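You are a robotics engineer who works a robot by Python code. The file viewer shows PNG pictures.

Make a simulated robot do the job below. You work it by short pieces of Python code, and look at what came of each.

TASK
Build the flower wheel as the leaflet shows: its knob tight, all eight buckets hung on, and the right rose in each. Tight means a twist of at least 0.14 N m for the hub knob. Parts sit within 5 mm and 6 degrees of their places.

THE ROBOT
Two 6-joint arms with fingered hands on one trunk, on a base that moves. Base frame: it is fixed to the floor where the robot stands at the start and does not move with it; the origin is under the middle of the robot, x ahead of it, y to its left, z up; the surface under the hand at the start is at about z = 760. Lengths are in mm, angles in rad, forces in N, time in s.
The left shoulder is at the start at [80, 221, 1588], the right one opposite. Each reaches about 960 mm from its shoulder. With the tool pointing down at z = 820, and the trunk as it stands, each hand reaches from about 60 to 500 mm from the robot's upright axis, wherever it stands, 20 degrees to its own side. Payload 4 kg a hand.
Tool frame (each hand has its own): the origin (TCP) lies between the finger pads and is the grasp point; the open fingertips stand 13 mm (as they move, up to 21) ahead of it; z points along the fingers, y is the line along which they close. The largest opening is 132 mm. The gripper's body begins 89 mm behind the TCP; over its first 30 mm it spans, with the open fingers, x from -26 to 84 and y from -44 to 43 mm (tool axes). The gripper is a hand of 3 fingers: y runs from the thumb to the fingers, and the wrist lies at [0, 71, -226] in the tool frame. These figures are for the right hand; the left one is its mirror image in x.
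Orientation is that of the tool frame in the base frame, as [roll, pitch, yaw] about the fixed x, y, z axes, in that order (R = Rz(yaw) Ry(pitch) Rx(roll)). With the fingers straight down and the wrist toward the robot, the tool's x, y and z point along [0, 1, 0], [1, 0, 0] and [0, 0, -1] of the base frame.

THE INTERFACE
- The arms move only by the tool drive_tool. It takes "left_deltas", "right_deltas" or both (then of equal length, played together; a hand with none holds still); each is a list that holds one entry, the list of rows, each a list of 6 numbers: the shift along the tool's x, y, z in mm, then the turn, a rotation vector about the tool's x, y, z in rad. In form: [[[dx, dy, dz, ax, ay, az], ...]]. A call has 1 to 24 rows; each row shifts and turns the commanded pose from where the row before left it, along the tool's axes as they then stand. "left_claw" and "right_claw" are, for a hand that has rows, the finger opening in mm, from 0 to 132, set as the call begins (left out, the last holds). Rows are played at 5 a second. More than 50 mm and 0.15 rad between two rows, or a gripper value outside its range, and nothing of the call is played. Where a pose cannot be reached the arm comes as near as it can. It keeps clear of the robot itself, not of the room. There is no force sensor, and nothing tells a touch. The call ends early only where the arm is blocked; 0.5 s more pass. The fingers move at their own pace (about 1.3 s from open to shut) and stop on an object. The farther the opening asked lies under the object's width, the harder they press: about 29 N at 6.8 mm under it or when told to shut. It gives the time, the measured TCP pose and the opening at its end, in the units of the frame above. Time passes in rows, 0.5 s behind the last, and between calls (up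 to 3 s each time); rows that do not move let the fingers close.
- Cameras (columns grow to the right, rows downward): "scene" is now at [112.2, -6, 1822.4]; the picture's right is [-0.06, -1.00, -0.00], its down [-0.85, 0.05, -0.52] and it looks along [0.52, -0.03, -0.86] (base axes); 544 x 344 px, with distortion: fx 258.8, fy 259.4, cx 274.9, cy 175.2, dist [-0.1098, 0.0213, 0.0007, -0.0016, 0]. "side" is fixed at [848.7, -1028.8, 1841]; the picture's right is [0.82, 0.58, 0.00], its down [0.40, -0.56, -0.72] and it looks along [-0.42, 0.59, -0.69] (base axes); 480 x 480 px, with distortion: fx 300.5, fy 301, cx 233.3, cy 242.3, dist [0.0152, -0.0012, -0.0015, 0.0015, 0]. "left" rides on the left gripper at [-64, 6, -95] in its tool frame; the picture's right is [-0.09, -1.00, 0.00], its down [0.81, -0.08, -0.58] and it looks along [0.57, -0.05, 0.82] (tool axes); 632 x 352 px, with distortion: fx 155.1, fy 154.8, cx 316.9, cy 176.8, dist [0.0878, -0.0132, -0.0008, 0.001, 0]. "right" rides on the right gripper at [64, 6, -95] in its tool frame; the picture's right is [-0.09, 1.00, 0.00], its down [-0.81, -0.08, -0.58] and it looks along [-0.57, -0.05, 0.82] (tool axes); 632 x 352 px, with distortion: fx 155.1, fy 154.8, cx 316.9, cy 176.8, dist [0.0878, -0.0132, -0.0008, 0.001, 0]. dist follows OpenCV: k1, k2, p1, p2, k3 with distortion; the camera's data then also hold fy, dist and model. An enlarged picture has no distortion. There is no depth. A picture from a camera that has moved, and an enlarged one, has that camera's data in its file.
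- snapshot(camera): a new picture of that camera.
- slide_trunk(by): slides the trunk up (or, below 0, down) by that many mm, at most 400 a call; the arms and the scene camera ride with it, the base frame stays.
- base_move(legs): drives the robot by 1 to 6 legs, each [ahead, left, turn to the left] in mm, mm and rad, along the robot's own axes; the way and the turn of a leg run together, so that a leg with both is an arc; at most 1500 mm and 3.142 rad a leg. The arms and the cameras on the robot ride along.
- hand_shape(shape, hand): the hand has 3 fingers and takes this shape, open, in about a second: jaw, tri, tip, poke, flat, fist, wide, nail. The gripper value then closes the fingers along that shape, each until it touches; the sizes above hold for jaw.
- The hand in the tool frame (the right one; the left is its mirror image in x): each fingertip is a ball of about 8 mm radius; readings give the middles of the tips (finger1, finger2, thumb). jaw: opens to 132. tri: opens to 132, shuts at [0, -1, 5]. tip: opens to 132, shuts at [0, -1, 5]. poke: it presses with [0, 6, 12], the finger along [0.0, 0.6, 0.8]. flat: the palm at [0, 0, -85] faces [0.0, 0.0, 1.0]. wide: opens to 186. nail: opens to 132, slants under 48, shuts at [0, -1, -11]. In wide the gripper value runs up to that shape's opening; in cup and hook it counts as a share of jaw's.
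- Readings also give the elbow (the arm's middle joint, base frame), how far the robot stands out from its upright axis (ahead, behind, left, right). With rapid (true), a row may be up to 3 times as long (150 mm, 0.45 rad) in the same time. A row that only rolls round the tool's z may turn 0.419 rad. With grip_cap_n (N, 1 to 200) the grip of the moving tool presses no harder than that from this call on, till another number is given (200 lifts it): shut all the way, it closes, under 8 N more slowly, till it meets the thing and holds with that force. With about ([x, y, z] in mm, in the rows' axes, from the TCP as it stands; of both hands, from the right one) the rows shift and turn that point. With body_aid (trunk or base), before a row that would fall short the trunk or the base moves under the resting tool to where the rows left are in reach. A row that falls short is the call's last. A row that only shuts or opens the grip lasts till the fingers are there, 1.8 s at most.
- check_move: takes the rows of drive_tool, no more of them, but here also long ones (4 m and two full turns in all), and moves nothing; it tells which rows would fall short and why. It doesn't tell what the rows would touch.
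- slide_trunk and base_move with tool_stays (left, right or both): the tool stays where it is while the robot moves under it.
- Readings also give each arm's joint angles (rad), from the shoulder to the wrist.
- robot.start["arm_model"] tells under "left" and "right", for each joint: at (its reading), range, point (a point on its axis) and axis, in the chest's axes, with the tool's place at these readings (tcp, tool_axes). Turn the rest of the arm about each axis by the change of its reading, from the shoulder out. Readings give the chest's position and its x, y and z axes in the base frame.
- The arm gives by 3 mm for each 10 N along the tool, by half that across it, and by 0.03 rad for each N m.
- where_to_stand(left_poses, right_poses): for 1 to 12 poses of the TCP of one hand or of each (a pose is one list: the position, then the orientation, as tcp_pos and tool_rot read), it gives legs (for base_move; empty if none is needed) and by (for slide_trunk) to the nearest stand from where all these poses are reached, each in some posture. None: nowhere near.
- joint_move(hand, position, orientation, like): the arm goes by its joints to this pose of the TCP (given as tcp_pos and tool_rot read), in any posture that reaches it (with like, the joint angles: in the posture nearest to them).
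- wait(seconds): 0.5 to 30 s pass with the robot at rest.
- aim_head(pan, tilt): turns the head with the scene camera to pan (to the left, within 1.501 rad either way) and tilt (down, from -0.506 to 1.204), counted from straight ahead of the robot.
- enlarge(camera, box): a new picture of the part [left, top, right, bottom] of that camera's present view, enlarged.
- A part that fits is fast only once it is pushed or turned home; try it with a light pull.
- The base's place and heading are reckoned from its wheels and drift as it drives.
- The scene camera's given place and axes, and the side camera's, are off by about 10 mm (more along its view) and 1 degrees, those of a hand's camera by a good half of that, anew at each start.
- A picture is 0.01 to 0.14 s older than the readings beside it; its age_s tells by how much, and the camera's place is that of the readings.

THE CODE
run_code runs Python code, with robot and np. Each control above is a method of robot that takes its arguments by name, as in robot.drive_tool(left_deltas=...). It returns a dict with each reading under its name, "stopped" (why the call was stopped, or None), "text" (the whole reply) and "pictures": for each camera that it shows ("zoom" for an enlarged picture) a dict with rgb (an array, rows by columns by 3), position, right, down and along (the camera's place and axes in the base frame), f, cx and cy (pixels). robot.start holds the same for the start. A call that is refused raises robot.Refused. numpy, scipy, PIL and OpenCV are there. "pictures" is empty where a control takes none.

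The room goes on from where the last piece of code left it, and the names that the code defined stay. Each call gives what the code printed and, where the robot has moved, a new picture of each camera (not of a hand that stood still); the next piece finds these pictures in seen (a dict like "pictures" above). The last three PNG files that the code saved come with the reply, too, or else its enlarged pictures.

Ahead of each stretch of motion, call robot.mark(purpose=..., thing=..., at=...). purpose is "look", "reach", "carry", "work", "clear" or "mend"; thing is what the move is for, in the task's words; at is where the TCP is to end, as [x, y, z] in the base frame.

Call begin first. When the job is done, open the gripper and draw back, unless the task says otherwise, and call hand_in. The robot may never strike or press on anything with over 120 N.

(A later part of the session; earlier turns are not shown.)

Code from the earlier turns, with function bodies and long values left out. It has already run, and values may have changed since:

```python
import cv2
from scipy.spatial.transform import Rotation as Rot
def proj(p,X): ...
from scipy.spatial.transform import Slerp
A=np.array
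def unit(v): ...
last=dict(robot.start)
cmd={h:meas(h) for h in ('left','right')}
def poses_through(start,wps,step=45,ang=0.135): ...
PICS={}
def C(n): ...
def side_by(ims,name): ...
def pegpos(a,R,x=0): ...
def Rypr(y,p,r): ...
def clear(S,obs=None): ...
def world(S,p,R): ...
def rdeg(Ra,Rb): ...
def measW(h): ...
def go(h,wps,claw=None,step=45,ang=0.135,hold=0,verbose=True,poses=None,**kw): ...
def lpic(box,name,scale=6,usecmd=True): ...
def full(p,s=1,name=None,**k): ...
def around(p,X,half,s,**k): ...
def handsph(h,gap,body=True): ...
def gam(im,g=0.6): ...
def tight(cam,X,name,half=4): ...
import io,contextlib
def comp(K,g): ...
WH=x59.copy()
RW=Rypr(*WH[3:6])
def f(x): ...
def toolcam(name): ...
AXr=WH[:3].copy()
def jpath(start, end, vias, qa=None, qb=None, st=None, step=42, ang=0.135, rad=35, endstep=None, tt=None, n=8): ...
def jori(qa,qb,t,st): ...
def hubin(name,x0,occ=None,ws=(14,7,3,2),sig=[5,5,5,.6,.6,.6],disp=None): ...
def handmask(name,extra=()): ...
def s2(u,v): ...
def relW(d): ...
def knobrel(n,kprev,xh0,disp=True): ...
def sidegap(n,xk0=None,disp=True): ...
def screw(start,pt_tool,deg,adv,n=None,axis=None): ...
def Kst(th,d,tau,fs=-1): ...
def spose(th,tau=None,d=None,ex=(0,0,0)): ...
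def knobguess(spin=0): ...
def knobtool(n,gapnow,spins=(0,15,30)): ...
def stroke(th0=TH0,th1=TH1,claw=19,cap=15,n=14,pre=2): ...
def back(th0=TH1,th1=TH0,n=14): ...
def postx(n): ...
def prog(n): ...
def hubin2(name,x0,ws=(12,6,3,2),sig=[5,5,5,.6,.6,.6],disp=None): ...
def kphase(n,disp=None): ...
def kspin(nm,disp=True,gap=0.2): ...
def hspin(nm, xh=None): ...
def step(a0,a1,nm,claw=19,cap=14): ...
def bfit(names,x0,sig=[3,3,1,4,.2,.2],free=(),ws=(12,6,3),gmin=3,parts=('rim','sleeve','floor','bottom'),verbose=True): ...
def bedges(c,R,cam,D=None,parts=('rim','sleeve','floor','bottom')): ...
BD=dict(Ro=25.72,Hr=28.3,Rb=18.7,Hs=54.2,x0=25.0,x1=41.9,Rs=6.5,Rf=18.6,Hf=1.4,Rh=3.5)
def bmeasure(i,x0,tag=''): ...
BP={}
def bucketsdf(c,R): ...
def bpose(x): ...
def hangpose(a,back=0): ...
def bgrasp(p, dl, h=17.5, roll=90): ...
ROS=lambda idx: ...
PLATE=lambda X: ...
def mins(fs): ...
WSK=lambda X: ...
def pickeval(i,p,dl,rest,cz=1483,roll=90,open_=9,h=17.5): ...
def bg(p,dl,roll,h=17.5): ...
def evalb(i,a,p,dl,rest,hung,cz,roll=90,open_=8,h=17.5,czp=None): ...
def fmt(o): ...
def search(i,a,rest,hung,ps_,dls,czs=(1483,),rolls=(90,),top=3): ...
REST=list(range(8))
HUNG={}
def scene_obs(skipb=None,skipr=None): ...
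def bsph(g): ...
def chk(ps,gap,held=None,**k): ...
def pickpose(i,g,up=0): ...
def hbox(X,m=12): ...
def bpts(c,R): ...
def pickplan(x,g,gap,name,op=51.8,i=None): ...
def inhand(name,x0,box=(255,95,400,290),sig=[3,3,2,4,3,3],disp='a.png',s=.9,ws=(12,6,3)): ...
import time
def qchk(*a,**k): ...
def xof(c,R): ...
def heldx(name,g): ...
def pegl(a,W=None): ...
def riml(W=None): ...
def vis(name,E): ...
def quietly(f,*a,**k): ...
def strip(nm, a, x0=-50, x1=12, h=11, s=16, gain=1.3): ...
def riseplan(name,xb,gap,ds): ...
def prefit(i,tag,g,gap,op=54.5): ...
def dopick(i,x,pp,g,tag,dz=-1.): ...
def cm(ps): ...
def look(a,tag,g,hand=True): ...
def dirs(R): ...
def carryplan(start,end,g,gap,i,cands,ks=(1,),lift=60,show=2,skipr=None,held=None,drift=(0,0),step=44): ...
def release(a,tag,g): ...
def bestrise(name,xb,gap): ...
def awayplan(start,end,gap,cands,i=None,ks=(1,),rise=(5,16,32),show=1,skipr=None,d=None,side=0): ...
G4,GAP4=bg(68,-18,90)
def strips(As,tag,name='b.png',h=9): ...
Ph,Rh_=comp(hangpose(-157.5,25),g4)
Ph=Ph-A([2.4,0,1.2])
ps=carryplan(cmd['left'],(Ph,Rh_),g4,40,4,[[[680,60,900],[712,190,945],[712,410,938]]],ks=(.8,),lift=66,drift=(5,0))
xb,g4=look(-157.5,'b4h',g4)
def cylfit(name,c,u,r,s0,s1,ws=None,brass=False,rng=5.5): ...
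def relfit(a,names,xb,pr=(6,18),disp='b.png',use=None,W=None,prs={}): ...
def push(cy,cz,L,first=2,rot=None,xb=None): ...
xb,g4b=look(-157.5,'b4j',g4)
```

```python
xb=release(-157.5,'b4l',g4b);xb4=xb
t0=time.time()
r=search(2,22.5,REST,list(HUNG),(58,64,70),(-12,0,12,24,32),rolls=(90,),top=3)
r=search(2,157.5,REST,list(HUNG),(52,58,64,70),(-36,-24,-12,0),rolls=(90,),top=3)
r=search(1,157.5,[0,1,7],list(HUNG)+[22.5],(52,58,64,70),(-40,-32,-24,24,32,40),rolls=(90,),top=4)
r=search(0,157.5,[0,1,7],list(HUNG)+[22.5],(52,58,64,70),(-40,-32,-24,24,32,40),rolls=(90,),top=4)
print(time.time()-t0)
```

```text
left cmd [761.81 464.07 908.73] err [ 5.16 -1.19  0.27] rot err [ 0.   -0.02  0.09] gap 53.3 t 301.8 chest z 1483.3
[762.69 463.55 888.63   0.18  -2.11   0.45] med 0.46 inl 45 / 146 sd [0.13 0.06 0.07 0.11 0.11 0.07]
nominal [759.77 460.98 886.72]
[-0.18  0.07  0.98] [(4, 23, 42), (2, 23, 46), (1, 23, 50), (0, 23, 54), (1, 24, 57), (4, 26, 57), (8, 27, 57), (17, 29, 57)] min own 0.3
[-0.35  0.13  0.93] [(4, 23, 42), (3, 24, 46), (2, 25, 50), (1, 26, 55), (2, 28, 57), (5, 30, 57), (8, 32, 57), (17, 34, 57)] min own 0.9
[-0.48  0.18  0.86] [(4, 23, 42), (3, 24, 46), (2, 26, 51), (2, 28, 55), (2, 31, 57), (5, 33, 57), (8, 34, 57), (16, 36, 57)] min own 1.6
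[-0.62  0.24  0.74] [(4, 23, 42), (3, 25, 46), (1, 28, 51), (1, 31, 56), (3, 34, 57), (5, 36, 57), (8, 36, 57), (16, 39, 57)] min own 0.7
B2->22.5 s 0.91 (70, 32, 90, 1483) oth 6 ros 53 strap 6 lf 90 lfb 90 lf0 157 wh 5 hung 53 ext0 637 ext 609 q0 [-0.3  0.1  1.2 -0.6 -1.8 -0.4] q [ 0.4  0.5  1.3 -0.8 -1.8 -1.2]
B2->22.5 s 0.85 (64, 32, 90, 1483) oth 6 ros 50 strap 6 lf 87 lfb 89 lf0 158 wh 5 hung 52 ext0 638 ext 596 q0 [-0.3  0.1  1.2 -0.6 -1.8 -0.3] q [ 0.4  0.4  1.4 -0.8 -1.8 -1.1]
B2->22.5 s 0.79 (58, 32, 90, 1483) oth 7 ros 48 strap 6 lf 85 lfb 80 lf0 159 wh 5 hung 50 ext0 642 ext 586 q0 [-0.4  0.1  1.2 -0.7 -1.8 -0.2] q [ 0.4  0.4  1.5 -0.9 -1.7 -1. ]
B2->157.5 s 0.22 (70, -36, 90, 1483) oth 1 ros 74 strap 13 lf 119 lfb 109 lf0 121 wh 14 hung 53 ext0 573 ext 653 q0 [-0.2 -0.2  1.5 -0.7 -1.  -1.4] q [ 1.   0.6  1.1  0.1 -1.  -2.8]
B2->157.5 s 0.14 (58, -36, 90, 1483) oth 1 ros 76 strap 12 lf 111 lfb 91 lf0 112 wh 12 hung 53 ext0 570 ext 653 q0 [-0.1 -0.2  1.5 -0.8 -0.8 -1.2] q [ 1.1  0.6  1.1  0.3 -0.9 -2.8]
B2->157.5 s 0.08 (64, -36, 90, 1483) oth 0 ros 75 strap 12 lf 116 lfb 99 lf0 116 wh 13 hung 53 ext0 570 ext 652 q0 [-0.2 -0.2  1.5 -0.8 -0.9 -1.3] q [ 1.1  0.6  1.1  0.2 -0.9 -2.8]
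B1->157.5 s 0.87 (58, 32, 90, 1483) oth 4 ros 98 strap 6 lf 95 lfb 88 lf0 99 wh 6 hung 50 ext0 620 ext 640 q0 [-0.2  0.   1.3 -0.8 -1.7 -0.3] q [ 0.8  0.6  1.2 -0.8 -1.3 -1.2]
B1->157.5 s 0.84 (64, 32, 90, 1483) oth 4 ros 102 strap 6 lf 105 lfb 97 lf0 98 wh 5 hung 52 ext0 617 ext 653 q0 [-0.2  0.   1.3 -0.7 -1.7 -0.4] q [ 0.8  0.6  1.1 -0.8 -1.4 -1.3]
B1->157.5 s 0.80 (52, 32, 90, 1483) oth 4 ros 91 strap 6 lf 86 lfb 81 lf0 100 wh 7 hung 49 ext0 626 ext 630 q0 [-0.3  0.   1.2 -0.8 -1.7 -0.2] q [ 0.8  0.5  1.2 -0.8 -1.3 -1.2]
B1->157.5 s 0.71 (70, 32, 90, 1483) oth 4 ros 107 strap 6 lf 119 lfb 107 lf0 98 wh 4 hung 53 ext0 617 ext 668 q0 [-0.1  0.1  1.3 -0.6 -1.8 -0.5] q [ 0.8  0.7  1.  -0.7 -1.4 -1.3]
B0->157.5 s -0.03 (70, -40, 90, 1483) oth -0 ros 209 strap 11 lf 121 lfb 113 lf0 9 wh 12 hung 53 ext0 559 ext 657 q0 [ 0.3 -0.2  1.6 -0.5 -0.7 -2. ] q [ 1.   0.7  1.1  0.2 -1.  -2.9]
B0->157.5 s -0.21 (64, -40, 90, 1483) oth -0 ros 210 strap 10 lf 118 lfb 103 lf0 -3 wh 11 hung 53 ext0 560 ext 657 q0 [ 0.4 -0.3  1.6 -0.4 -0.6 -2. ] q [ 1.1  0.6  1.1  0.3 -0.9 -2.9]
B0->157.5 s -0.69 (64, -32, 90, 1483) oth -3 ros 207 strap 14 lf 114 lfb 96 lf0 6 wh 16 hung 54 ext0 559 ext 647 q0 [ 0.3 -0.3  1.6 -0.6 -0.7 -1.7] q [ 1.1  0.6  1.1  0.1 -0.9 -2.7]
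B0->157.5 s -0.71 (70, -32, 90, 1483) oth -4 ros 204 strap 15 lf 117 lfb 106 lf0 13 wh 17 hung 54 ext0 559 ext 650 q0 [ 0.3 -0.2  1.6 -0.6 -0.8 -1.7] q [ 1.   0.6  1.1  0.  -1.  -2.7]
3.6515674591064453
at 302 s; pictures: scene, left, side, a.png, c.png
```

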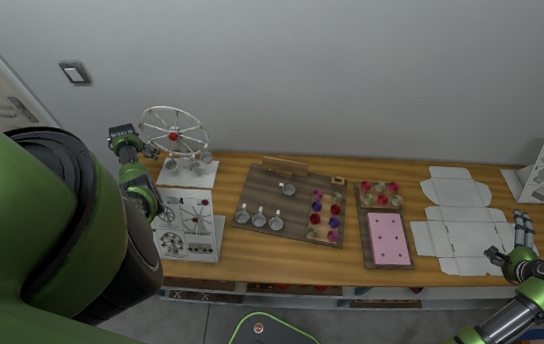

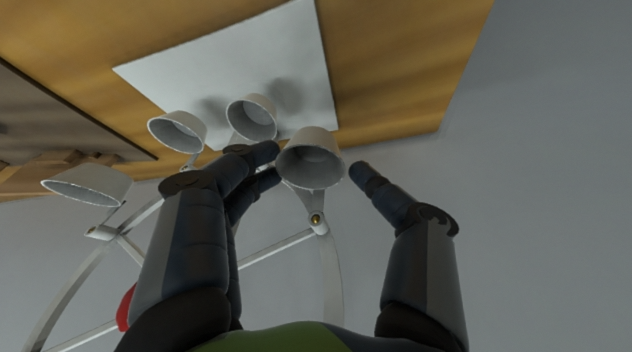

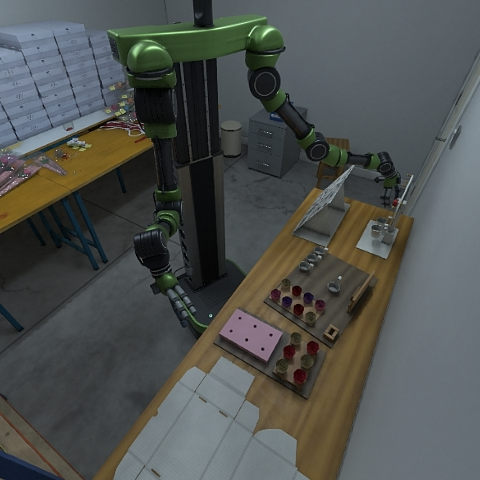

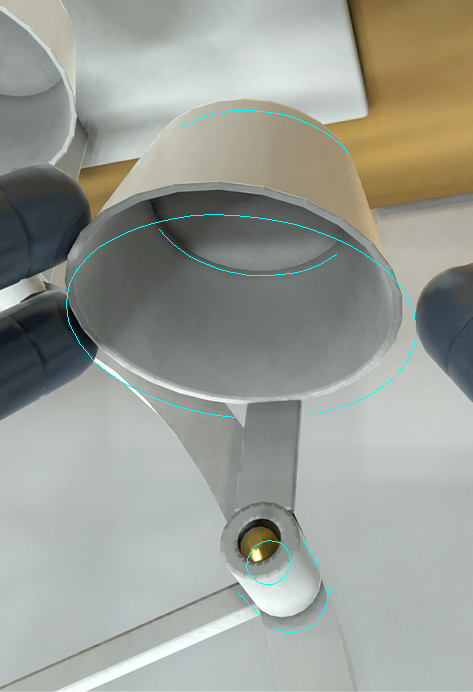

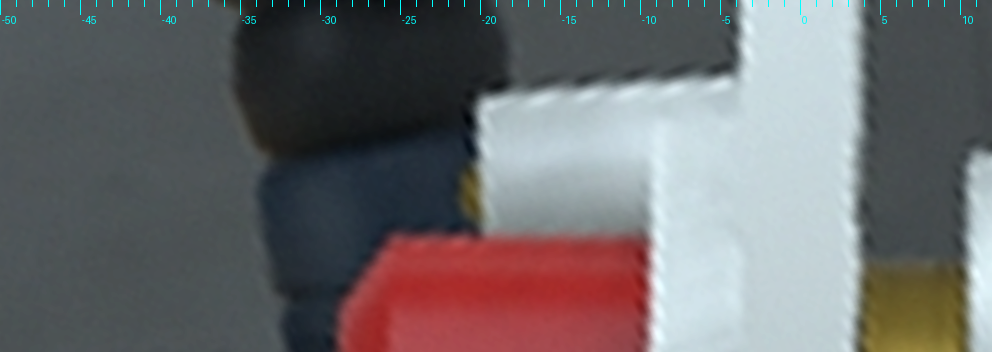

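```python
def multifit(tag,x0,offs,ws=(10,5,3,2)):
    res=[]
    for o in offs:
        x1=A(x0,float).copy();x1[:3]+=o
        (x,L),t=quietly(bfit,[tag],x1,sig=[2,2,2,2,2,2],ws=ws);res.append((int(t.split('inl')[1].split()[0]),x,L))
    res.sort(key=lambda t:-t[0]);print(res[0][1],[r_[0] for r_ in res]);return res[0][1:]
def hungfit(a,tag,g):
    x0=heldx(tag,g);c,R=bpose(x0);S=c+R@[33,0,54.2]+[-1,0,-.6];R=Rypr(WH[3],-5.3,0);x0=xof(S-R@[33,0,54.2],R)
    xb,L=multifit(tag,x0,[[dx,dy,dz] for dx in(0,-2.5) for dy in(-1.5,1.5) for dz in(0,-2,-4)]);print('nominal',hangpose(a)[0])
    gam(full(PICS[tag],.8,gain=1.5,lines=[e for _,e in L]),.8).save('a.png');HUNG[a]=bpose(xb);return xb
def release(a,tag,g):
    robot.mark(purpose='clear',thing='bucket',at=[float(v) for v in cmd['left'][0]])
    go('left',None,poses=[cmd['left']],claw=54)
    R=cmd['left'][1]@g[1].T;c=measW('left')[0]-R@g[0];X=AXr+RW@pegpos(a,130,-20)
    lpic(hbox(np.vstack([bpts(c,R),[AXr+RW@pegpos(a,130,0)]]),14),tag);handmask(tag);tight('side',X,tag+'d');strip(tag+'d',a).save('c.png')
    return hungfit(a,tag,g)
xb=hungfit(-157.5,'b4l',g4b);dd,sd=bestrise('b4l',xb,53.3)
H_=list(HUNG)
r=search(2,22.5,REST,H_,(52,58,64,70),(-38,-32,-26,22,27,32),rolls=(84,90,96,102),top=3)
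r=search(2,157.5,REST,H_,(58,64,70),(-38,-32,-26,22,27,32),rolls=(84,90,96,102),top=3)
r=search(1,157.5,[0,1,7],H_+[22.5],(52,58,64,70),(-38,-32,-26,22,27,32),rolls=(84,90,96,102),top=3)
r=search(1,22.5,[0,1,7],H_+[157.5],(52,58,64,70),(-38,-32,-26,22,27,32),rolls=(84,90,96,102),top=3)
r=search(0,112.5,[0,7],H_+[157.5,22.5],(52,58,64,70),(-12,0,12,24),rolls=(90,),top=3)
r=search(0,67.5,[0,7],H_+[157.5,22.5],(52,58,64,70),(-12,0,12,24),rolls=(90,),top=3)
for a in(22.5,157.5,67.5,112.5): r=search(7,a,[7],H_,(52,60,68,76,84),(-100,-85,-70,-55,-40),czs=(1483,1440,1400),rolls=(90,),top=2)
```

```text
[765.22 461.8  883.86   1.21  -5.96   0.5 ] [100, 75, 72, 56, 55, 46, 43, 43, 39, 36, 28, 27]
nominal [759.77 460.98 886.72]
rise dir 3 side 2.0 {'o': 1.9, 'w': 24.8, 'h': 44.7}
B2->22.5 s 1.02 (52, 32, 96, 1483) oth 5 ros 45 strap 9 lf 80 lfb 68 lf0 160 wh 8 hung 47 ext0 652 ext 577 q0 [-0.4  0.1  1.1 -0.8 -1.8 -0.1] q [ 0.4  0.3  1.5 -1.  -1.6 -1. ]
B2->22.5 s 0.95 (70, -32, 102, 1483) oth 5 ros 77 strap 10 lf 93 lfb 101 lf0 115 wh 7 hung 53 ext0 573 ext 551 q0 [-0.2 -0.2  1.5 -0.8 -0.9 -1.4] q [ 0.6  0.3  1.6 -0.2 -1.1 -2.5]
B2->22.5 s 0.91 (58, 32, 96, 1483) oth 5 ros 47 strap 9 lf 84 lfb 75 lf0 159 wh 9 hung 49 ext0 644 ext 583 q0 [-0.4  0.1  1.1 -0.7 -1.8 -0.2] q [ 0.4  0.4  1.5 -0.9 -1.7 -1.1]
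B2->157.5 s 1.05 (58, 32, 90, 1483) oth 7 ros 48 strap 6 lf 95 lfb 88 lf0 159 wh 6 hung 50 ext0 642 ext 640 q0 [-0.4  0.1  1.2 -0.7 -1.8 -0.2] q [ 0.8  0.6  1.2 -0.8 -1.3 -1.2]
B2->157.5 s 0.95 (70, -32, 102, 1483) oth 5 ros 77 strap 10 lf 115 lfb 112 lf0 115 wh 11 hung 53 ext0 573 ext 650 q0 [-0.2 -0.2  1.5 -0.8 -0.9 -1.4] q [ 1.   0.6  1.1  0.2 -0.9 -2.9]
B2->157.5 s 0.91 (64, 32, 90, 1483) oth 6 ros 50 strap 6 lf 105 lfb 97 lf0 158 wh 5 hung 52 ext0 638 ext 653 q0 [-0.3  0.1  1.2 -0.6 -1.8 -0.3] q [ 0.8  0.6  1.1 -0.8 -1.4 -1.3]
B1->157.5 s 0.87 (58, 32, 90, 1483) oth 4 ros 98 strap 6 lf 95 lfb 88 lf0 99 wh 6 hung 50 ext0 620 ext 640 q0 [-0.2  0.   1.3 -0.8 -1.7 -0.3] q [ 0.8  0.6  1.2 -0.8 -1.3 -1.2]
B1->157.5 s 0.84 (64, 32, 90, 1483) oth 4 ros 102 strap 6 lf 105 lfb 97 lf0 98 wh 5 hung 52 ext0 617 ext 653 q0 [-0.2  0.   1.3 -0.7 -1.7 -0.4] q [ 0.8  0.6  1.1 -0.8 -1.4 -1.3]
B1->157.5 s 0.80 (52, 32, 90, 1483) oth 4 ros 91 strap 6 lf 86 lfb 81 lf0 100 wh 7 hung 49 ext0 626 ext 630 q0 [-0.3  0.   1.2 -0.8 -1.7 -0.2] q [ 0.8  0.5  1.2 -0.8 -1.3 -1.2]
B1->22.5 s 0.84 (64, 32, 90, 1483) oth 4 ros 102 strap 6 lf 87 lfb 89 lf0 98 wh 5 hung 52 ext0 617 ext 596 q0 [-0.2  0.   1.3 -0.7 -1.7 -0.4] q [ 0.4  0.4  1.4 -0.8 -1.8 -1.1]
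B1->22.5 s 0.80 (70, 32, 90, 1483) oth 4 ros 107 strap 6 lf 90 lfb 90 lf0 98 wh 5 hung 53 ext0 617 ext 609 q0 [-0.1  0.1  1.3 -0.6 -1.8 -0.5] q [ 0.4  0.5  1.3 -0.8 -1.8 -1.2]
B1->22.5 s 0.79 (58, 32, 90, 1483) oth 4 ros 98 strap 6 lf 85 lfb 80 lf0 99 wh 5 hung 50 ext0 620 ext 586 q0 [-0.2  0.   1.3 -0.8 -1.7 -0.3] q [ 0.4  0.4  1.5 -0.9 -1.7 -1. ]
B0->112.5 s 2.76 (70, 12, 90, 1483) oth 145 ros 147 strap 15 lf 124 lfb 120 lf0 43 wh 17 hung 43 ext0 585 ext 594 q0 [ 0.1 -0.1  1.5 -0.8 -1.4 -0.9] q [ 0.8  0.6  1.4 -0.6 -1.5 -1.8]
B0->112.5 s 2.66 (64, 12, 90, 1483) oth 146 ros 137 strap 15 lf 116 lfb 117 lf0 40 wh 16 hung 43 ext0 582 ext 577 q0 [ 0.  -0.1  1.5 -0.8 -1.4 -0.8] q [ 0.8  0.5  1.5 -0.6 -1.4 -1.7]
B0->112.5 s 2.55 (58, 12, 90, 1483) oth 147 ros 136 strap 15 lf 112 lfb 116 lf0 38 wh 16 hung 42 ext0 582 ext 563 q0 [ 0.  -0.2  1.5 -0.9 -1.3 -0.7] q [ 0.8  0.4  1.6 -0.6 -1.4 -1.6]
B0->67.5 s 2.38 (70, 0, 90, 1483) oth 150 ros 147 strap 21 lf 114 lfb 116 lf0 36 wh 20 hung 39 ext0 575 ext 553 q0 [ 0.1 -0.1  1.5 -0.8 -1.3 -1.1] q [ 0.6  0.5  1.6 -0.6 -1.5 -1.9]
B0->67.5 s 2.34 (70, 12, 90, 1483) oth 145 ros 147 strap 15 lf 114 lfb 114 lf0 43 wh 14 hung 39 ext0 585 ext 564 q0 [ 0.1 -0.1  1.5 -0.8 -1.4 -0.9] q [ 0.6  0.5  1.6 -0.7 -1.6 -1.7]
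B0->67.5 s 2.24 (64, 12, 90, 1483) oth 146 ros 137 strap 15 lf 110 lfb 114 lf0 40 wh 13 hung 38 ext0 582 ext 547 q0 [ 0.  -0.1  1.5 -0.8 -1.4 -0.8] q [ 0.6  0.4  1.6 -0.7 -1.6 -1.6]
B7->22.5 s 0.11 (52, -55, 90, 1400) oth 935 ros 17 strap 1 lf 50 lfb 63 lf0 196 wh 1 hung 50 ext0 690 ext 532 q0 [-0.3  0.5  0.8 -0.8 -1.7 -0.2] q [ 0.8  0.4  1.7  0.4 -1.2 -2.7]
B7->22.5 s -0.06 (60, -55, 90, 1440) oth 935 ros 22 strap 3 lf 71 lfb 80 lf0 206 wh -0 hung 50 ext0 714 ext 546 q0 [-0.2  0.6  0.5 -0.7 -1.6 -0.2] q [ 0.8  0.3  1.6  0.3 -1.2 -2.7]
B7->157.5 s -0.99 (76, -70, 90, 1440) oth 935 ros 39 strap -4 lf 113 lfb 105 lf0 181 wh -5 hung 49 ext0 705 ext 671 q0 [-0.2  0.6  0.6 -0.7 -1.6 -0.7] q [ 1.1  0.8  1.   0.4 -1.2  2.8]
B7->157.5 s -0.99 (76, -70, 90, 1400) oth 935 ros 39 strap -4 lf 90 lfb 83 lf0 171 wh -5 hung 49 ext0 682 ext 660 q0 [-0.2  0.5  0.9 -0.7 -1.7 -0.8] q [ 1.1  0.8  1.   0.4 -1.2  2.9]
B7->67.5 s 0.06 (52, -55, 90, 1400) oth 935 ros 17 strap 1 lf 72 lfb 82 lf0 196 wh 0 hung 132 ext0 690 ext 541 q0 [-0.3  0.5  0.8 -0.8 -1.7 -0.2] q [ 0.9  0.5  1.7  0.5 -1.4 -2.7]
B7->67.5 s -0.40 (60, -55, 90, 1440) oth 935 ros 22 strap 3 lf 95 lfb 101 lf0 206 wh -2 hung 135 ext0 714 ext 549 q0 [-0.2  0.6  0.5 -0.7 -1.6 -0.2] q [ 0.9  0.5  1.6  0.3 -1.3 -2.8]
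B7->112.5 s 0.03 (52, -55, 90, 1400) oth 935 ros 17 strap 1 lf 87 lfb 91 lf0 196 wh 0 hung 129 ext0 690 ext 598 q0 [-0.3  0.5  0.8 -0.8 -1.7 -0.2] q [ 1.1  0.7  1.4  0.6 -1.3 -2.9]
B7->112.5 s -0.15 (60, -55, 90, 1440) oth 935 ros 22 strap 3 lf 110 lfb 111 lf0 206 wh -1 hung 128 ext0 714 ext 602 q0 [-0.2  0.6  0.5 -0.7 -1.6 -0.2] q [ 1.   0.6  1.4  0.4 -1.3 -3. ]
at 302 s; pictures: a.png
```

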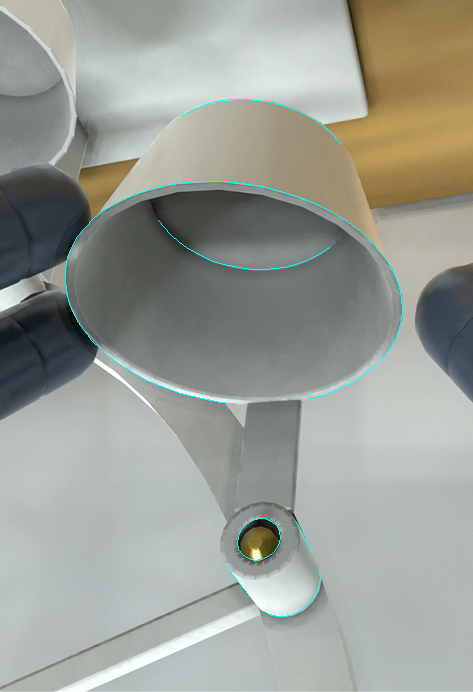

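```python
G2,GAP2=bg(57,32,94);print(fmt(evalb(2,22.5,57,32,REST,list(HUNG),1483,94,open_=11)));Pp,Rp=pickpose(2,G2,32);Pp=Pp+[-1.5,-.5,0]
c=[[o,[x1,200,z1],[x2,40,z2],[580,-70,890]] for o in([-20,-15,15],[-25,-30,20]) for x1,z1 in((712,975),(720,1000)) for x2,z2 in((680,960),(650,950))]
ps=awayplan(cmd['left'],(Pp,Rp),54,c,i=2,ks=(1,1.4,1.8),d=dd,side=sd,show=2)
```

```text
oth 5 ros 46 strap 9 lf 84 lfb 75 lf0 159 wh 7 hung 49 ext0 645 ext 583 q0 [-0.4  0.1  1.1 -0.7 -1.8 -0.2] q [ 0.4  0.3  1.5 -0.9 -1.7 -1.1]
23 [[-25, -30, 20], [720, 200, 1000], [680, 40, 960], [580, -70, 890]] 1.4 n 19 e 0.0 ext 685 dq 0.24 q5 -1.94 | wheel 28@0 board 30@18 buckets 20@18 hung 1@0 | held:  | q [-0.4  0.1  1.3 -0.7 -1.9 -0.2]
23 [[-25, -30, 20], [720, 200, 1000], [680, 40, 960], [580, -70, 890]] 1.8 n 19 e 0.0 ext 685 dq 0.27 q5 -1.93 | wheel 28@0 board 30@18 buckets 20@18 hung 1@0 | held:  | q [-0.4  0.1  1.3 -0.7 -1.9 -0.2]
at 302 s; pictures: none, as the robot has not moved
```

```python
def dense(ps,n=3):
    out=[]
    for a,b in zip(ps[:-1],ps[1:]):
        sl=Slerp([0,1],Rot.from_matrix([a[1],b[1]]))
        out+=[(a[0]+(b[0]-a[0])*t,sl(t).as_matrix()) for t in np.arange(1,n+1)/n]
    return out
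def reachgo(ps,thing='bucket',gap=54,claw=None,lim=4):
    w,m,mh=qchk(dense(ps[-4:]),gap);print('last stretch',{k:v[0] for k,v in m.items() if v[0]<25});assert min(v[0] for v in m.values())>=lim
    robot.mark(purpose='reach',thing=thing,at=[float(v) for v in ps[-1][0]])
    go('left',None,poses=ps,claw=claw)
reachgo(ps)
x2,pp=prefit(2,'b2p',G2,GAP2);strips(list(HUNG),'s4')
```

```text
last stretch {'buckets': 7}
left cmd [556.61 -87.47 817.92] err [ 3.42 -0.79  3.58] rot err [-0.12  0.22 -0.06] gap 53.7 t 306.8 chest z 1484.6
[568.78 -82.93 767.32  -6.02  -0.43   0.09] med 0.36 inl 115 / 146 sd [0.09 0.05 0.05 0.08 0.06 0.06]
shift [ 0.7  0.4 -0.2 -0.2 -0.4  0.1]
own/oth/ros [(24, 2.9, 11.4, 47.4), (18, 2.7, 7.2, 48.2), (12, 2.2, 4.5, 48.9), (6, 2.9, 4.0, 49.7), (0, 4.7, 3.7, 50.6)]
at 307 s; pictures: scene, left, side, a.png, b.png
```

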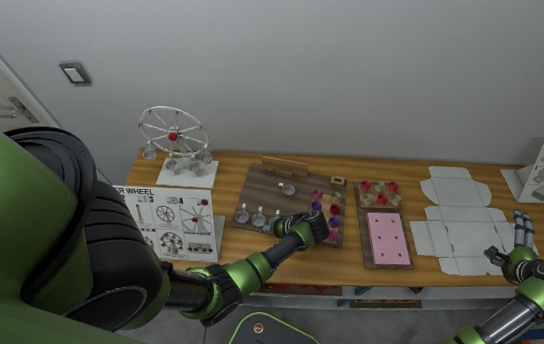

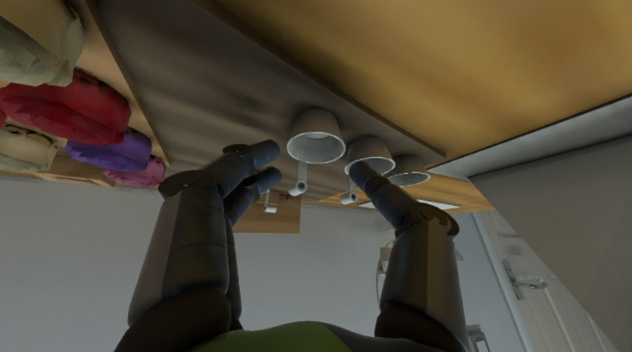

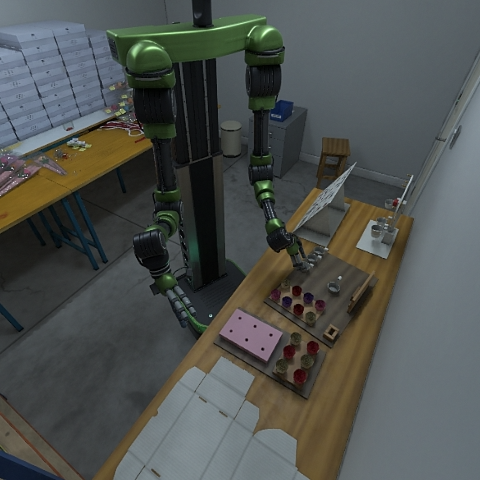

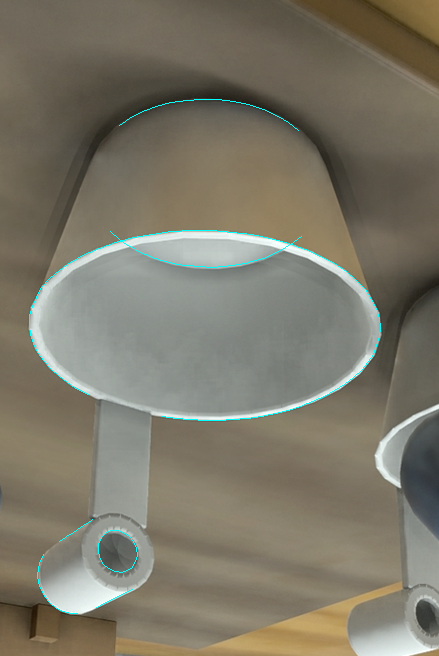

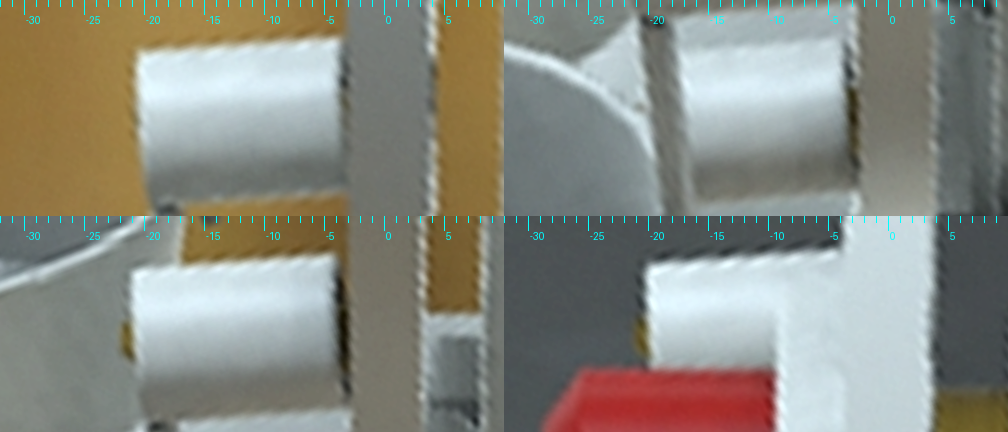

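```python
x2,g2=dopick(2,x2,pp,G2,'b2',dz=1.2)
Ph,Rh_=comp(hangpose(22.5,25),g2);Ph=Ph-A([3.2,.5,1.2]);print(Ph)
c=[[[x0,-30,z0],[x1,110,z1]] for x0,z0 in((620,900),(640,890)) for x1,z1 in((705,975),(718,990),(715,1000))]
ps=carryplan(cmd['left'],(Ph,Rh_),g2,40,2,c,ks=(.8,1,1.3),lift=55,drift=(3,-3))
```

```text
left cmd [566.93 -80.61 785.62] err [ 3.94 -1.21  4.48] rot err [-0.51 -0.11  0.1 ] gap 53.9 t 307.9 chest z 1484.0
[567.9  -82.18 767.71  -6.7    0.08  -0.7 ] med 0.39 inl 80 / 146 sd [0.07 0.06 0.03 0.13 0.05 0.05]
tool-ideal [ 1.4 -0.7  1.6] [ 0.23 -0.25  0.78]
left cmd [566.93 -80.61 785.62] err [ 4.74 -1.92  3.98] rot err [-0.64 -0.04  0.1 ] gap 36.7 t 309.4 chest z 1483.9
[564.64 -80.77 768.64  -8.25  -0.03  -0.21] med 0.33 inl 22 / 146 sd [0.11 0.09 0.05 0.23 0.08 0.08]
grasp-ideal [ 5.7 -1.7  0.3] [-0.44 -0.16  2.35] [[-11.7, 29.1, 5.1], [12.0, 24.4, 5.7], [0.0, -24.3, 3.3]]
[ 744.79  219.45 1005.2 ]
30 [[620, -30, 900], [705, 110, 975]] 0.8 n 13 e 0.0 ext 641 dq 0.13 q5 -1.93 | wheel 27@12 board 6@0 buckets 5@0 | held: wheel 7@12 board 6@0 buckets 13@0 | q [ 0.4  0.3  1.5 -0.9 -1.7 -1. ]
30 [[620, -30, 900], [705, 110, 975]] 1 n 13 e 0.0 ext 641 dq 0.13 q5 -1.92 | wheel 27@12 board 6@0 buckets 5@0 | held: wheel 7@12 board 6@0 buckets 13@0 | q [ 0.4  0.3  1.5 -0.9 -1.7 -1. ]
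at 309 s; pictures: scene, left, side, b.png, a.png
```

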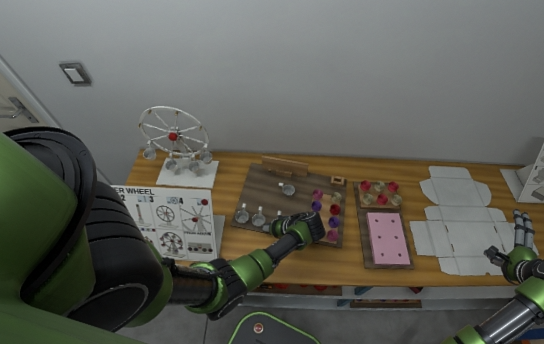

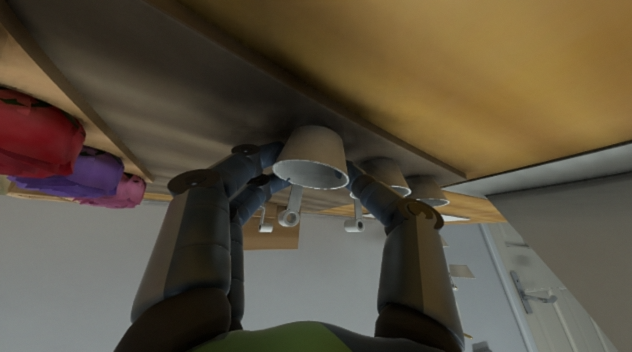

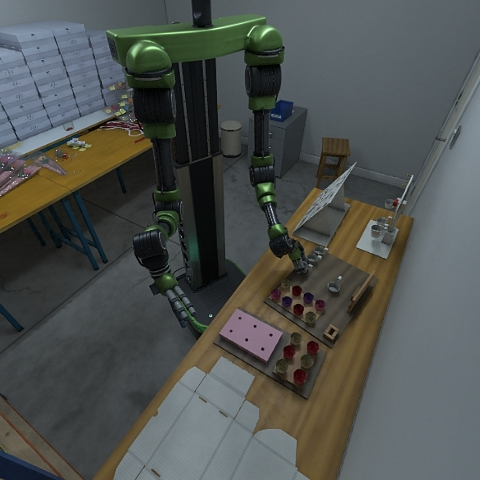

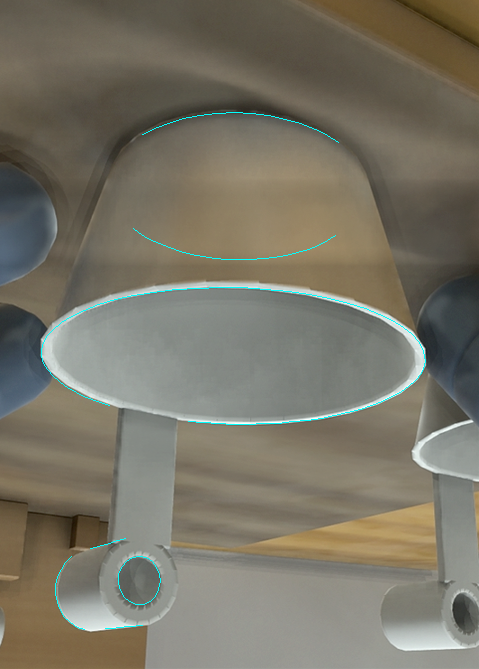

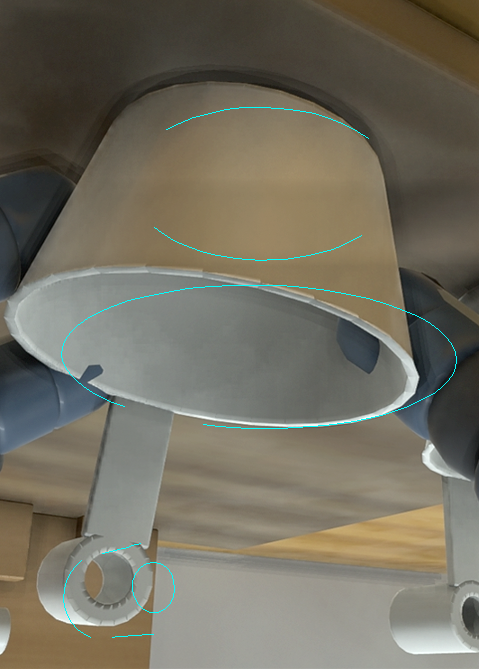

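```python
lpic((255,110,375,245),'b2c2');handmask('b2c2')
def widefit(tag,x0,n=60,sd=[4,4,2,6,6,6],parts=('rim','sleeve','bottom'),seed=0,ws=(16,8,4,2)):
    rs=np.random.RandomState(seed);res=[];xb=A(x0[:6],float)
    for it in range(3):
        for k in range(n//3):
            x1=xb+rs.randn(6)*A(sd)/(1+it*1.2)
            (x,L),t=quietly(bfit,[tag],x1,sig=[3,3,3,4,4,4],ws=ws,parts=parts);res.append((int(t.split('inl')[1].split()[0]),x,L))
        res.sort(key=lambda t:-t[0]);xb=res[0][1]
    print(res[0][1],[r_[0] for r_ in res[:8]]);return res[0][1:]
t0=time.time();x2b,L=widefit('b2c2',[561,-87,769,-6,0,5]);print(time.time()-t0)
gam(full(PICS['b2c2'],1.2,gain=1.3,lines=[e for _,e in L]),.8).save('a.png')
Pt,Rt=toolcam('b2c2');c,R=bpose(x2b);g2=(R.T@(Pt-c),R.T@Rt);print(g2[0],G2[0],rdeg(g2[1],G2[1]))
T=(Pt+A(last['left_fingertips'])@Rt.T-c)@R;print('tips r,az,z',np.c_[np.hypot(T[:,0],T[:,1]),np.degrees(np.arctan2(T[:,1],T[:,0])),T[:,2]].round(1))
tight('side',c+[0,0,28],'b2cd');gam(around('b2cd',c+[0,0,28],110,3,gain=1.3),.8).save('b.png')
```

```text
[559.12 -86.53 770.61   0.43   4.85   5.13] [73, 72, 72, 72, 72, 71, 71, 71]
30.944976568222046
[10.12  6.07 18.49] [ 0.6   1.28 19.7 ] [-5.52 -5.26 -6.13]
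tips r,az,z [[ 28.7 -57.4  10.2]
 [ 33.4 -19.6  22.9]
 [ 29.1  84.6  13.7]]
(np.float64(123.0), np.float64(126.0), np.float64(343.0), np.float64(346.0))
at 309 s; pictures: a.png, b.png
```

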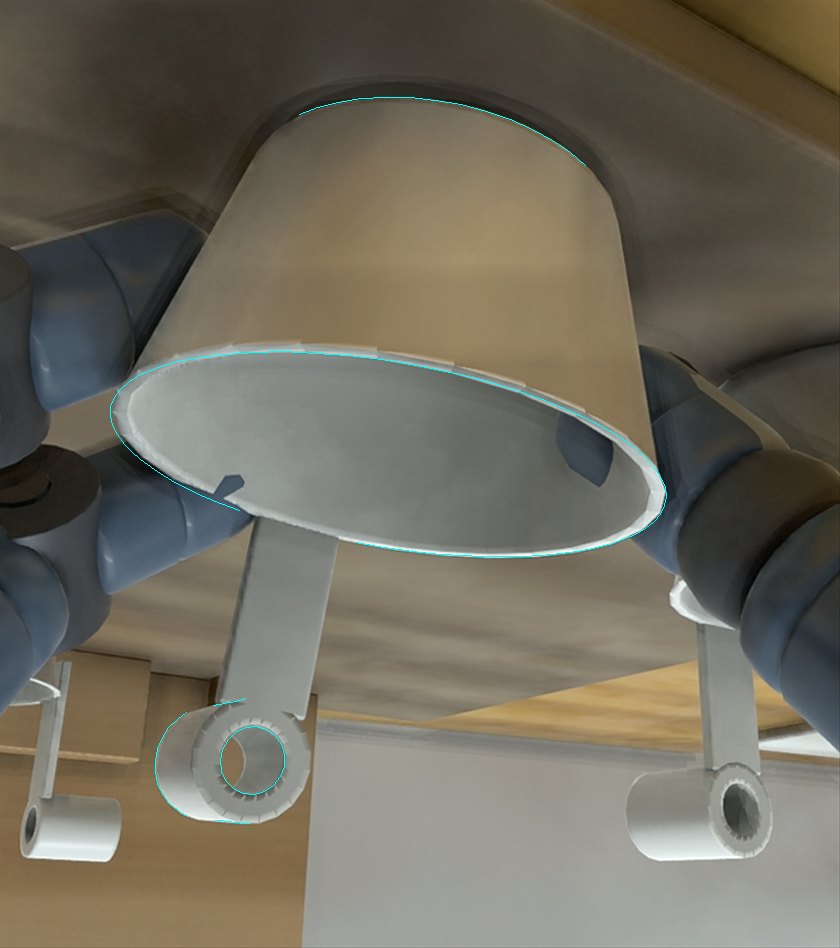

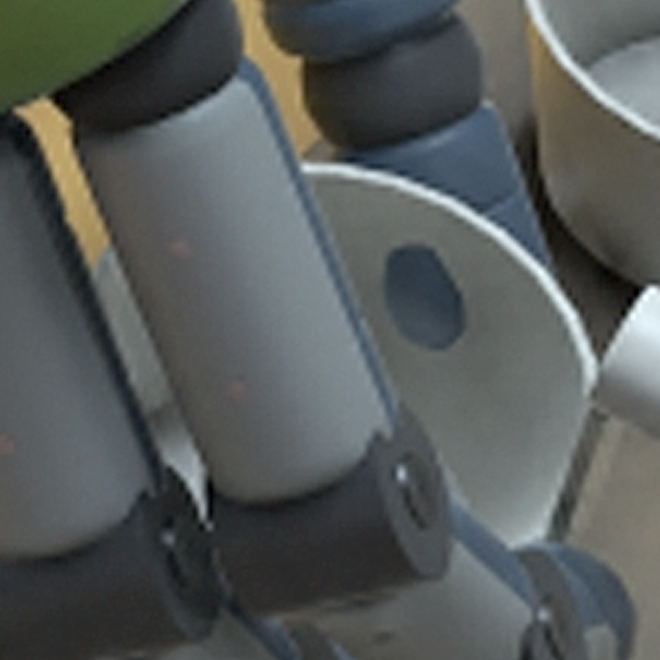

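```python
robot.mark(purpose='mend',thing='bucket',at=[float(v) for v in cmd['left'][0]])
go('left',None,poses=[cmd['left']],claw=54,hold=1)
lpic((255,105,375,245),'b2o');handmask('b2o')
x2c,L=widefit('b2o',[558,-87,768,0,0,0],n=24,sd=[3,3,.5,5,.3,.3])
x2c,L=bfit(['b2o'],[*x2c[:4],0,0],sig=[3,3,1,4,.2,.2],parts=('rim','sleeve','bottom'),ws=(6,3,2))
gam(full(PICS['b2o'],1.,gain=1.3,lines=[e for _,e in L]),.8).save('a.png')
x1n,L=bmeasure(1,BP[1],'n');print(x1n-BP[1])
```

```text
left cmd [566.93 -80.61 785.62] err [3.15 0.39 4.78] rot err [-0.44 -0.03  0.28] gap 54.3 t 311.2 chest z 1484.2
[558.45 -88.44 767.97  -1.54   0.57  -0.8 ] [74, 71, 71, 70, 70, 69, 69, 69]
[559.04 -87.83 767.41  -1.38  -0.33   0.06] med 0.36 inl 88 / 126 sd [0.09 0.04 0.03 0.08 0.05 0.05]
[575.06 -15.63 767.59  -5.95   0.    -0.  ] med 0.61 inl 189 / 256 sd [0.03 0.03 0.05 0.11 0.   0.  ]
[ 0.01  0.01  0.01 -0.11  0.   -0.  ]
at 311 s; pictures: scene, left, side, a.png
```

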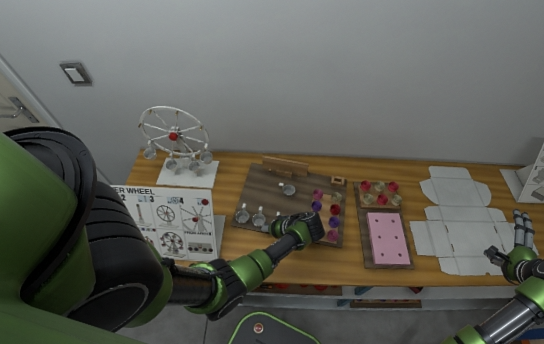

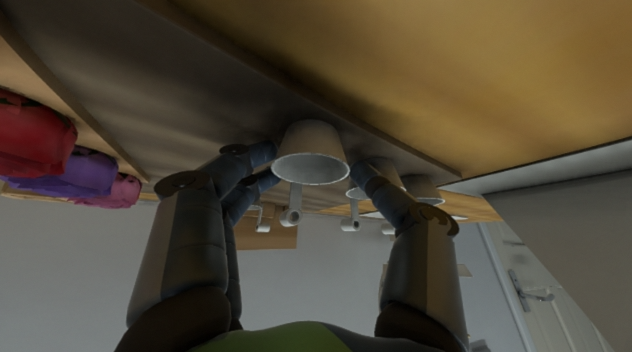

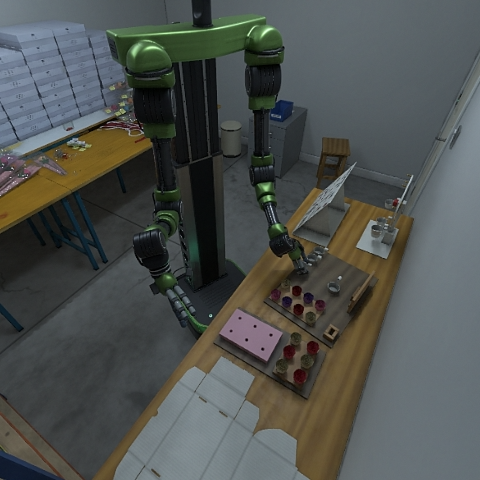

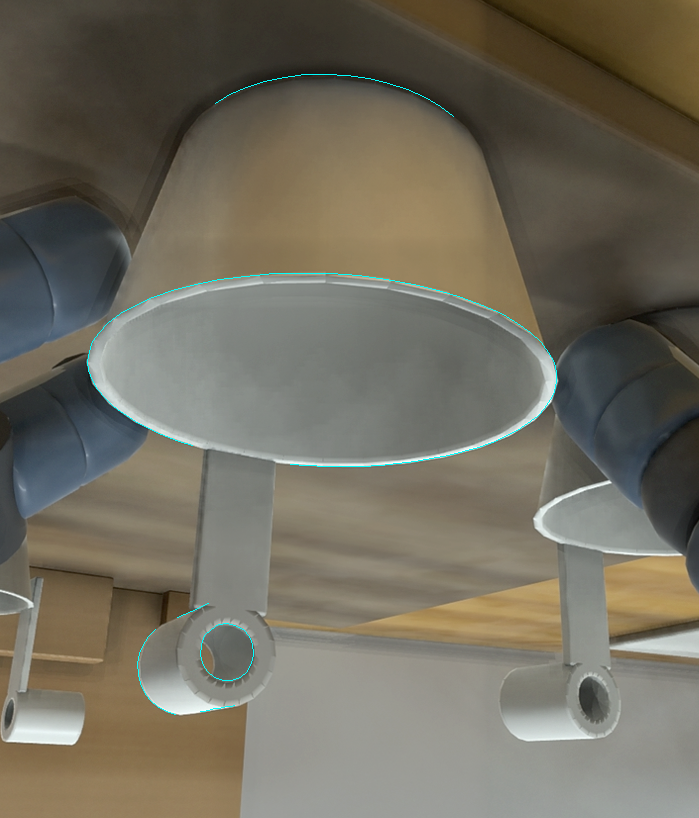

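```python
BP[2]=A([*x2c[:4],0,0.]);BP[2][2]=767.5
r=search(2,22.5,REST,list(HUNG),(68,72,76),(10,15,20,25,30),rolls=(86,90),top=5)
r=search(2,157.5,REST,list(HUNG),(68,72,76),(10,15,20,25,30),rolls=(86,90),top=3)
r=search(1,157.5,[0,1,7],list(HUNG),(68,72,76),(-38,-33,28,32,36),rolls=(84,88,92,96,102),top=4)
r=search(1,22.5,[0,1,7],list(HUNG),(68,72,76),(-38,-33,28,32,36),rolls=(84,88,92,96,102),top=3)
def closing(g,gap):
    # clearance of each finger's spheres to the cup at the ideal grasp
    H=handsph('left',gap,False);d=bucketsdf(np.zeros(3),np.eye(3))(world(H,*g)[:,:3])-H[:,3];return [d[k*16:k*16+6].round(1).tolist() for k in range(3)]
for k in((78,-33,95),(68,28,84),(70,30,84),(68,-18,90),(57,32,94),(72,20,90),(72,-33,100)): print(k,closing(*bg(*k)))
```

```text
B2->22.5 s 2.06 (68, 20, 90, 1483) oth 10 ros 49 strap 12 lf 88 lfb 88 lf0 155 wh 12 hung 55 ext0 625 ext 586 q0 [-0.3  0.1  1.3 -0.6 -1.8 -0.4] q [ 0.5  0.4  1.5 -0.8 -1.7 -1.3]
B2->22.5 s 2.02 (72, 20, 90, 1483) oth 10 ros 50 strap 12 lf 89 lfb 91 lf0 155 wh 13 hung 56 ext0 626 ext 597 q0 [-0.3  0.1  1.3 -0.6 -1.8 -0.5] q [ 0.5  0.4  1.4 -0.8 -1.7 -1.4]
B2->22.5 s 1.94 (76, 20, 90, 1483) oth 10 ros 51 strap 12 lf 92 lfb 91 lf0 154 wh 13 hung 55 ext0 628 ext 608 q0 [-0.3  0.1  1.2 -0.6 -1.8 -0.6] q [ 0.5  0.5  1.3 -0.7 -1.8 -1.4]
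B2->22.5 s 1.84 (68, 15, 86, 1483) oth 9 ros 51 strap 13 lf 89 lfb 88 lf0 153 wh 13 hung 57 ext0 619 ext 583 q0 [-0.3  0.1  1.3 -0.6 -1.8 -0.4] q [ 0.5  0.4  1.5 -0.7 -1.7 -1.3]
B2->22.5 s 1.80 (72, 15, 86, 1483) oth 9 ros 52 strap 13 lf 90 lfb 92 lf0 153 wh 13 hung 57 ext0 621 ext 593 q0 [-0.3  0.1  1.3 -0.6 -1.8 -0.5] q [ 0.5  0.4  1.4 -0.7 -1.7 -1.4]
B2->157.5 s 1.93 (68, 20, 90, 1483) oth 10 ros 49 strap 12 lf 108 lfb 95 lf0 155 wh 12 hung 55 ext0 625 ext 650 q0 [-0.3  0.1  1.3 -0.6 -1.8 -0.4] q [ 0.9  0.6  1.1 -0.7 -1.3 -1.5]
B2->157.5 s 1.84 (68, 15, 86, 1483) oth 9 ros 51 strap 13 lf 109 lfb 95 lf0 153 wh 12 hung 57 ext0 619 ext 649 q0 [-0.3  0.1  1.3 -0.6 -1.8 -0.4] q [ 0.9  0.6  1.1 -0.6 -1.3 -1.6]
B2->157.5 s 1.81 (72, 20, 90, 1483) oth 10 ros 50 strap 12 lf 116 lfb 103 lf0 155 wh 11 hung 56 ext0 626 ext 661 q0 [-0.3  0.1  1.3 -0.6 -1.8 -0.5] q [ 0.9  0.7  1.  -0.7 -1.3 -1.6]
B1->157.5 s 1.21 (76, -33, 102, 1483) oth 6 ros 144 strap 10 lf 119 lfb 116 lf0 58 wh 10 hung 52 ext0 565 ext 654 q0 [ 0.  -0.2  1.6 -0.7 -0.9 -1.7] q [ 1.   0.6  1.1  0.1 -1.  -2.9]
B1->157.5 s 0.94 (76, -38, 96, 1483) oth 5 ros 144 strap 10 lf 121 lfb 117 lf0 57 wh 10 hung 52 ext0 565 ext 657 q0 [ 0.  -0.2  1.6 -0.6 -0.9 -1.8] q [ 1.   0.7  1.1  0.1 -1.  -2.9]
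B1->157.5 s 0.82 (72, -33, 102, 1483) oth 4 ros 145 strap 10 lf 117 lfb 114 lf0 54 wh 10 hung 53 ext0 563 ext 652 q0 [ 0.1 -0.2  1.6 -0.7 -0.8 -1.7] q [ 1.   0.6  1.1  0.2 -0.9 -3. ]
B1->157.5 s 0.72 (68, 36, 96, 1483) oth 4 ros 101 strap 7 lf 111 lfb 101 lf0 99 wh 6 hung 51 ext0 622 ext 663 q0 [-0.2  0.1  1.3 -0.7 -1.8 -0.5] q [ 0.8  0.7  1.  -0.8 -1.4 -1.3]
B1->22.5 s 0.82 (72, -33, 102, 1483) oth 4 ros 145 strap 10 lf 94 lfb 101 lf0 54 wh 5 hung 53 ext0 563 ext 554 q0 [ 0.1 -0.2  1.6 -0.7 -0.8 -1.7] q [ 0.6  0.3  1.6 -0.2 -1.1 -2.5]
B1->22.5 s 0.81 (76, 36, 92, 1483) oth 5 ros 111 strap 5 lf 99 lfb 91 lf0 98 wh 5 hung 52 ext0 624 ext 628 q0 [-0.1  0.1  1.3 -0.6 -1.8 -0.6] q [ 0.5  0.6  1.2 -0.8 -1.9 -1.2]
B1->22.5 s 0.80 (76, 32, 88, 1483) oth 5 ros 114 strap 5 lf 98 lfb 91 lf0 97 wh 5 hung 53 ext0 621 ext 625 q0 [-0.1  0.1  1.3 -0.6 -1.8 -0.6] q [ 0.5  0.6  1.3 -0.8 -1.9 -1.2]
(78, -33, 95) [[-0.4, 0.1, 0.8, 3.7, 8.0, 12.1], [-0.4, 0.9, 2.3, 3.7, 7.1, 10.6], [-0.6, -0.1, 0.5, 2.0, 5.2, 9.9]]
(68, 28, 84) [[-0.4, -0.5, 2.1, 6.1, 10.7, 14.4], [-0.4, 0.9, 2.3, 4.0, 7.8, 11.4], [-0.6, 0.1, 0.9, 2.4, 5.4, 9.9]]
(70, 30, 84) [[-0.4, -0.5, 1.9, 5.9, 10.5, 13.1], [-0.4, 0.9, 2.2, 4.0, 7.8, 11.5], [-0.6, 0.1, 0.9, 2.4, 5.4, 10.0]]
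(68, -18, 90) [[-0.4, -0.3, 1.0, 4.6, 9.0, 13.2], [-0.4, 1.1, 2.7, 4.4, 7.2, 10.4], [-0.6, -0.0, 0.7, 2.1, 5.0, 9.6]]
(57, 32, 94) [[-0.4, -0.3, 0.6, 3.7, 7.7, 11.4], [-0.4, 1.6, 3.7, 6.0, 8.3, 9.7], [-0.6, -0.2, 0.5, 1.6, 4.3, 8.4]]
(72, 20, 90) [[-0.4, -0.2, 1.0, 4.5, 8.9, 13.2], [-0.4, 1.0, 2.5, 4.0, 7.3, 10.7], [-0.6, -0.0, 0.6, 2.1, 5.2, 9.8]]
(72, -33, 100) [[-0.4, 0.1, 0.9, 3.1, 7.0, 10.9], [-0.4, 1.3, 3.1, 4.9, 7.0, 9.6], [-0.6, -0.2, 0.2, 1.6, 4.7, 9.3]]
at 311 s; pictures: none, as the robot has not moved
```

```python
G2,GAP2=bg(72,20,90,16.5)
Pt,Rt=toolcam('b2o');err=Pt-cmd['left'][0];P,R=comp(bpose([*x2c[:4],0,0]),G2);print(P-Pt,rdeg(R,Rt),err)
err2=A([3.5,0,2.5]);f=unit(A([R[0,2],R[1,2],0]));tgt=(P-err2-1.0*f,R)
ps=poses_through(cmd['left'],[tgt],6,.09);H=handsph('left',54.3);own=bucketsdf(*bpose(x2c));oth=mins([bucketsdf(*bpose(BP[j])) for j in REST if j!=2])
print([tuple(round(v,1) for v in clear(world(H,p+err+(err2-err)*(k+1)/len(ps),R_),{'o':own,'t':oth}).values()) for k,(p,R_) in enumerate(ps)])
def closeon(x,g,tag,tol=2.6):
    c,R=bpose(x);box=hbox(bpts(c,R),12)
    x2,g2=inhand(tag+'g',x,box=box,sig=[3,3,1,4,.2,.2],disp='b.png');e=g2[0]-g[0];f=unit(A([g[1][0,2],g[1][1,2],0]));print('tool-ideal',e.round(1),'fwd %.1f'%(e@f),rdeg(g2[1],g[1]))
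    if np.linalg.norm(e[:2])>tol+.6 or abs(e[2])>tol or e@f>1.6: print('NOT CLOSED');return x2,g2
    go('left',None,poses=[cmd['left']],claw=30,grip_cap_n=8)
    x3,g3=inhand(tag+'c',x2,box=box);print('grasp-ideal',(g3[0]-g[0]).round(1),rdeg(g3[1],g[1]),last['left_fingertips'])
    return x3,g3
robot.mark(purpose='mend',thing='bucket',at=[float(v) for v in tgt[0]])
go('left',None,poses=ps)
x2,g2=closeon(x2c,G2,'b2r')
```

```text
[-10.04  -6.44  -1.38] [-6.82 13.23 -3.99] [2.57 0.36 3.47]
[(2.3, 4.3), (2.8, 6.4), (3.8, 8.6), (4.4, 10.3)]
left cmd [555.02 -87.   785.21] err [ 4.32 -1.06  2.89] rot err [-0.39 -0.3  -0.05] gap 57.8 t 312.7 chest z 1483.5
[558.67 -86.35 768.4   -1.31  -0.27   0.03] med 0.55 inl 99 / 146 sd [0.05 0.03 0.03 0.07 0.05 0.05]
tool-ideal [-0.6 -2.3 -1.5] fwd -1.4 [-0.46 -0.01 -0.05]
left cmd [555.02 -87.   785.21] err [ 4.41 -2.16  1.49] rot err [-0.1  -0.14 -0.11] gap 38.6 t 314.0 chest z 1483.5
[560.55 -89.97 768.19   5.58   1.27  -0.29] med 0.46 inl 54 / 146 sd [0.1  0.06 0.07 0.22 0.05 0.13]
grasp-ideal [-2.8  0.7 -2.2] [ 0.18 -1.37 -7.02] [[-12.1, 28.4, 3.8], [11.8, 28.1, 5.7], [-0.5, -24.9, 3.4]]
at 314 s; pictures: scene, left, side, b.png, a.png
```

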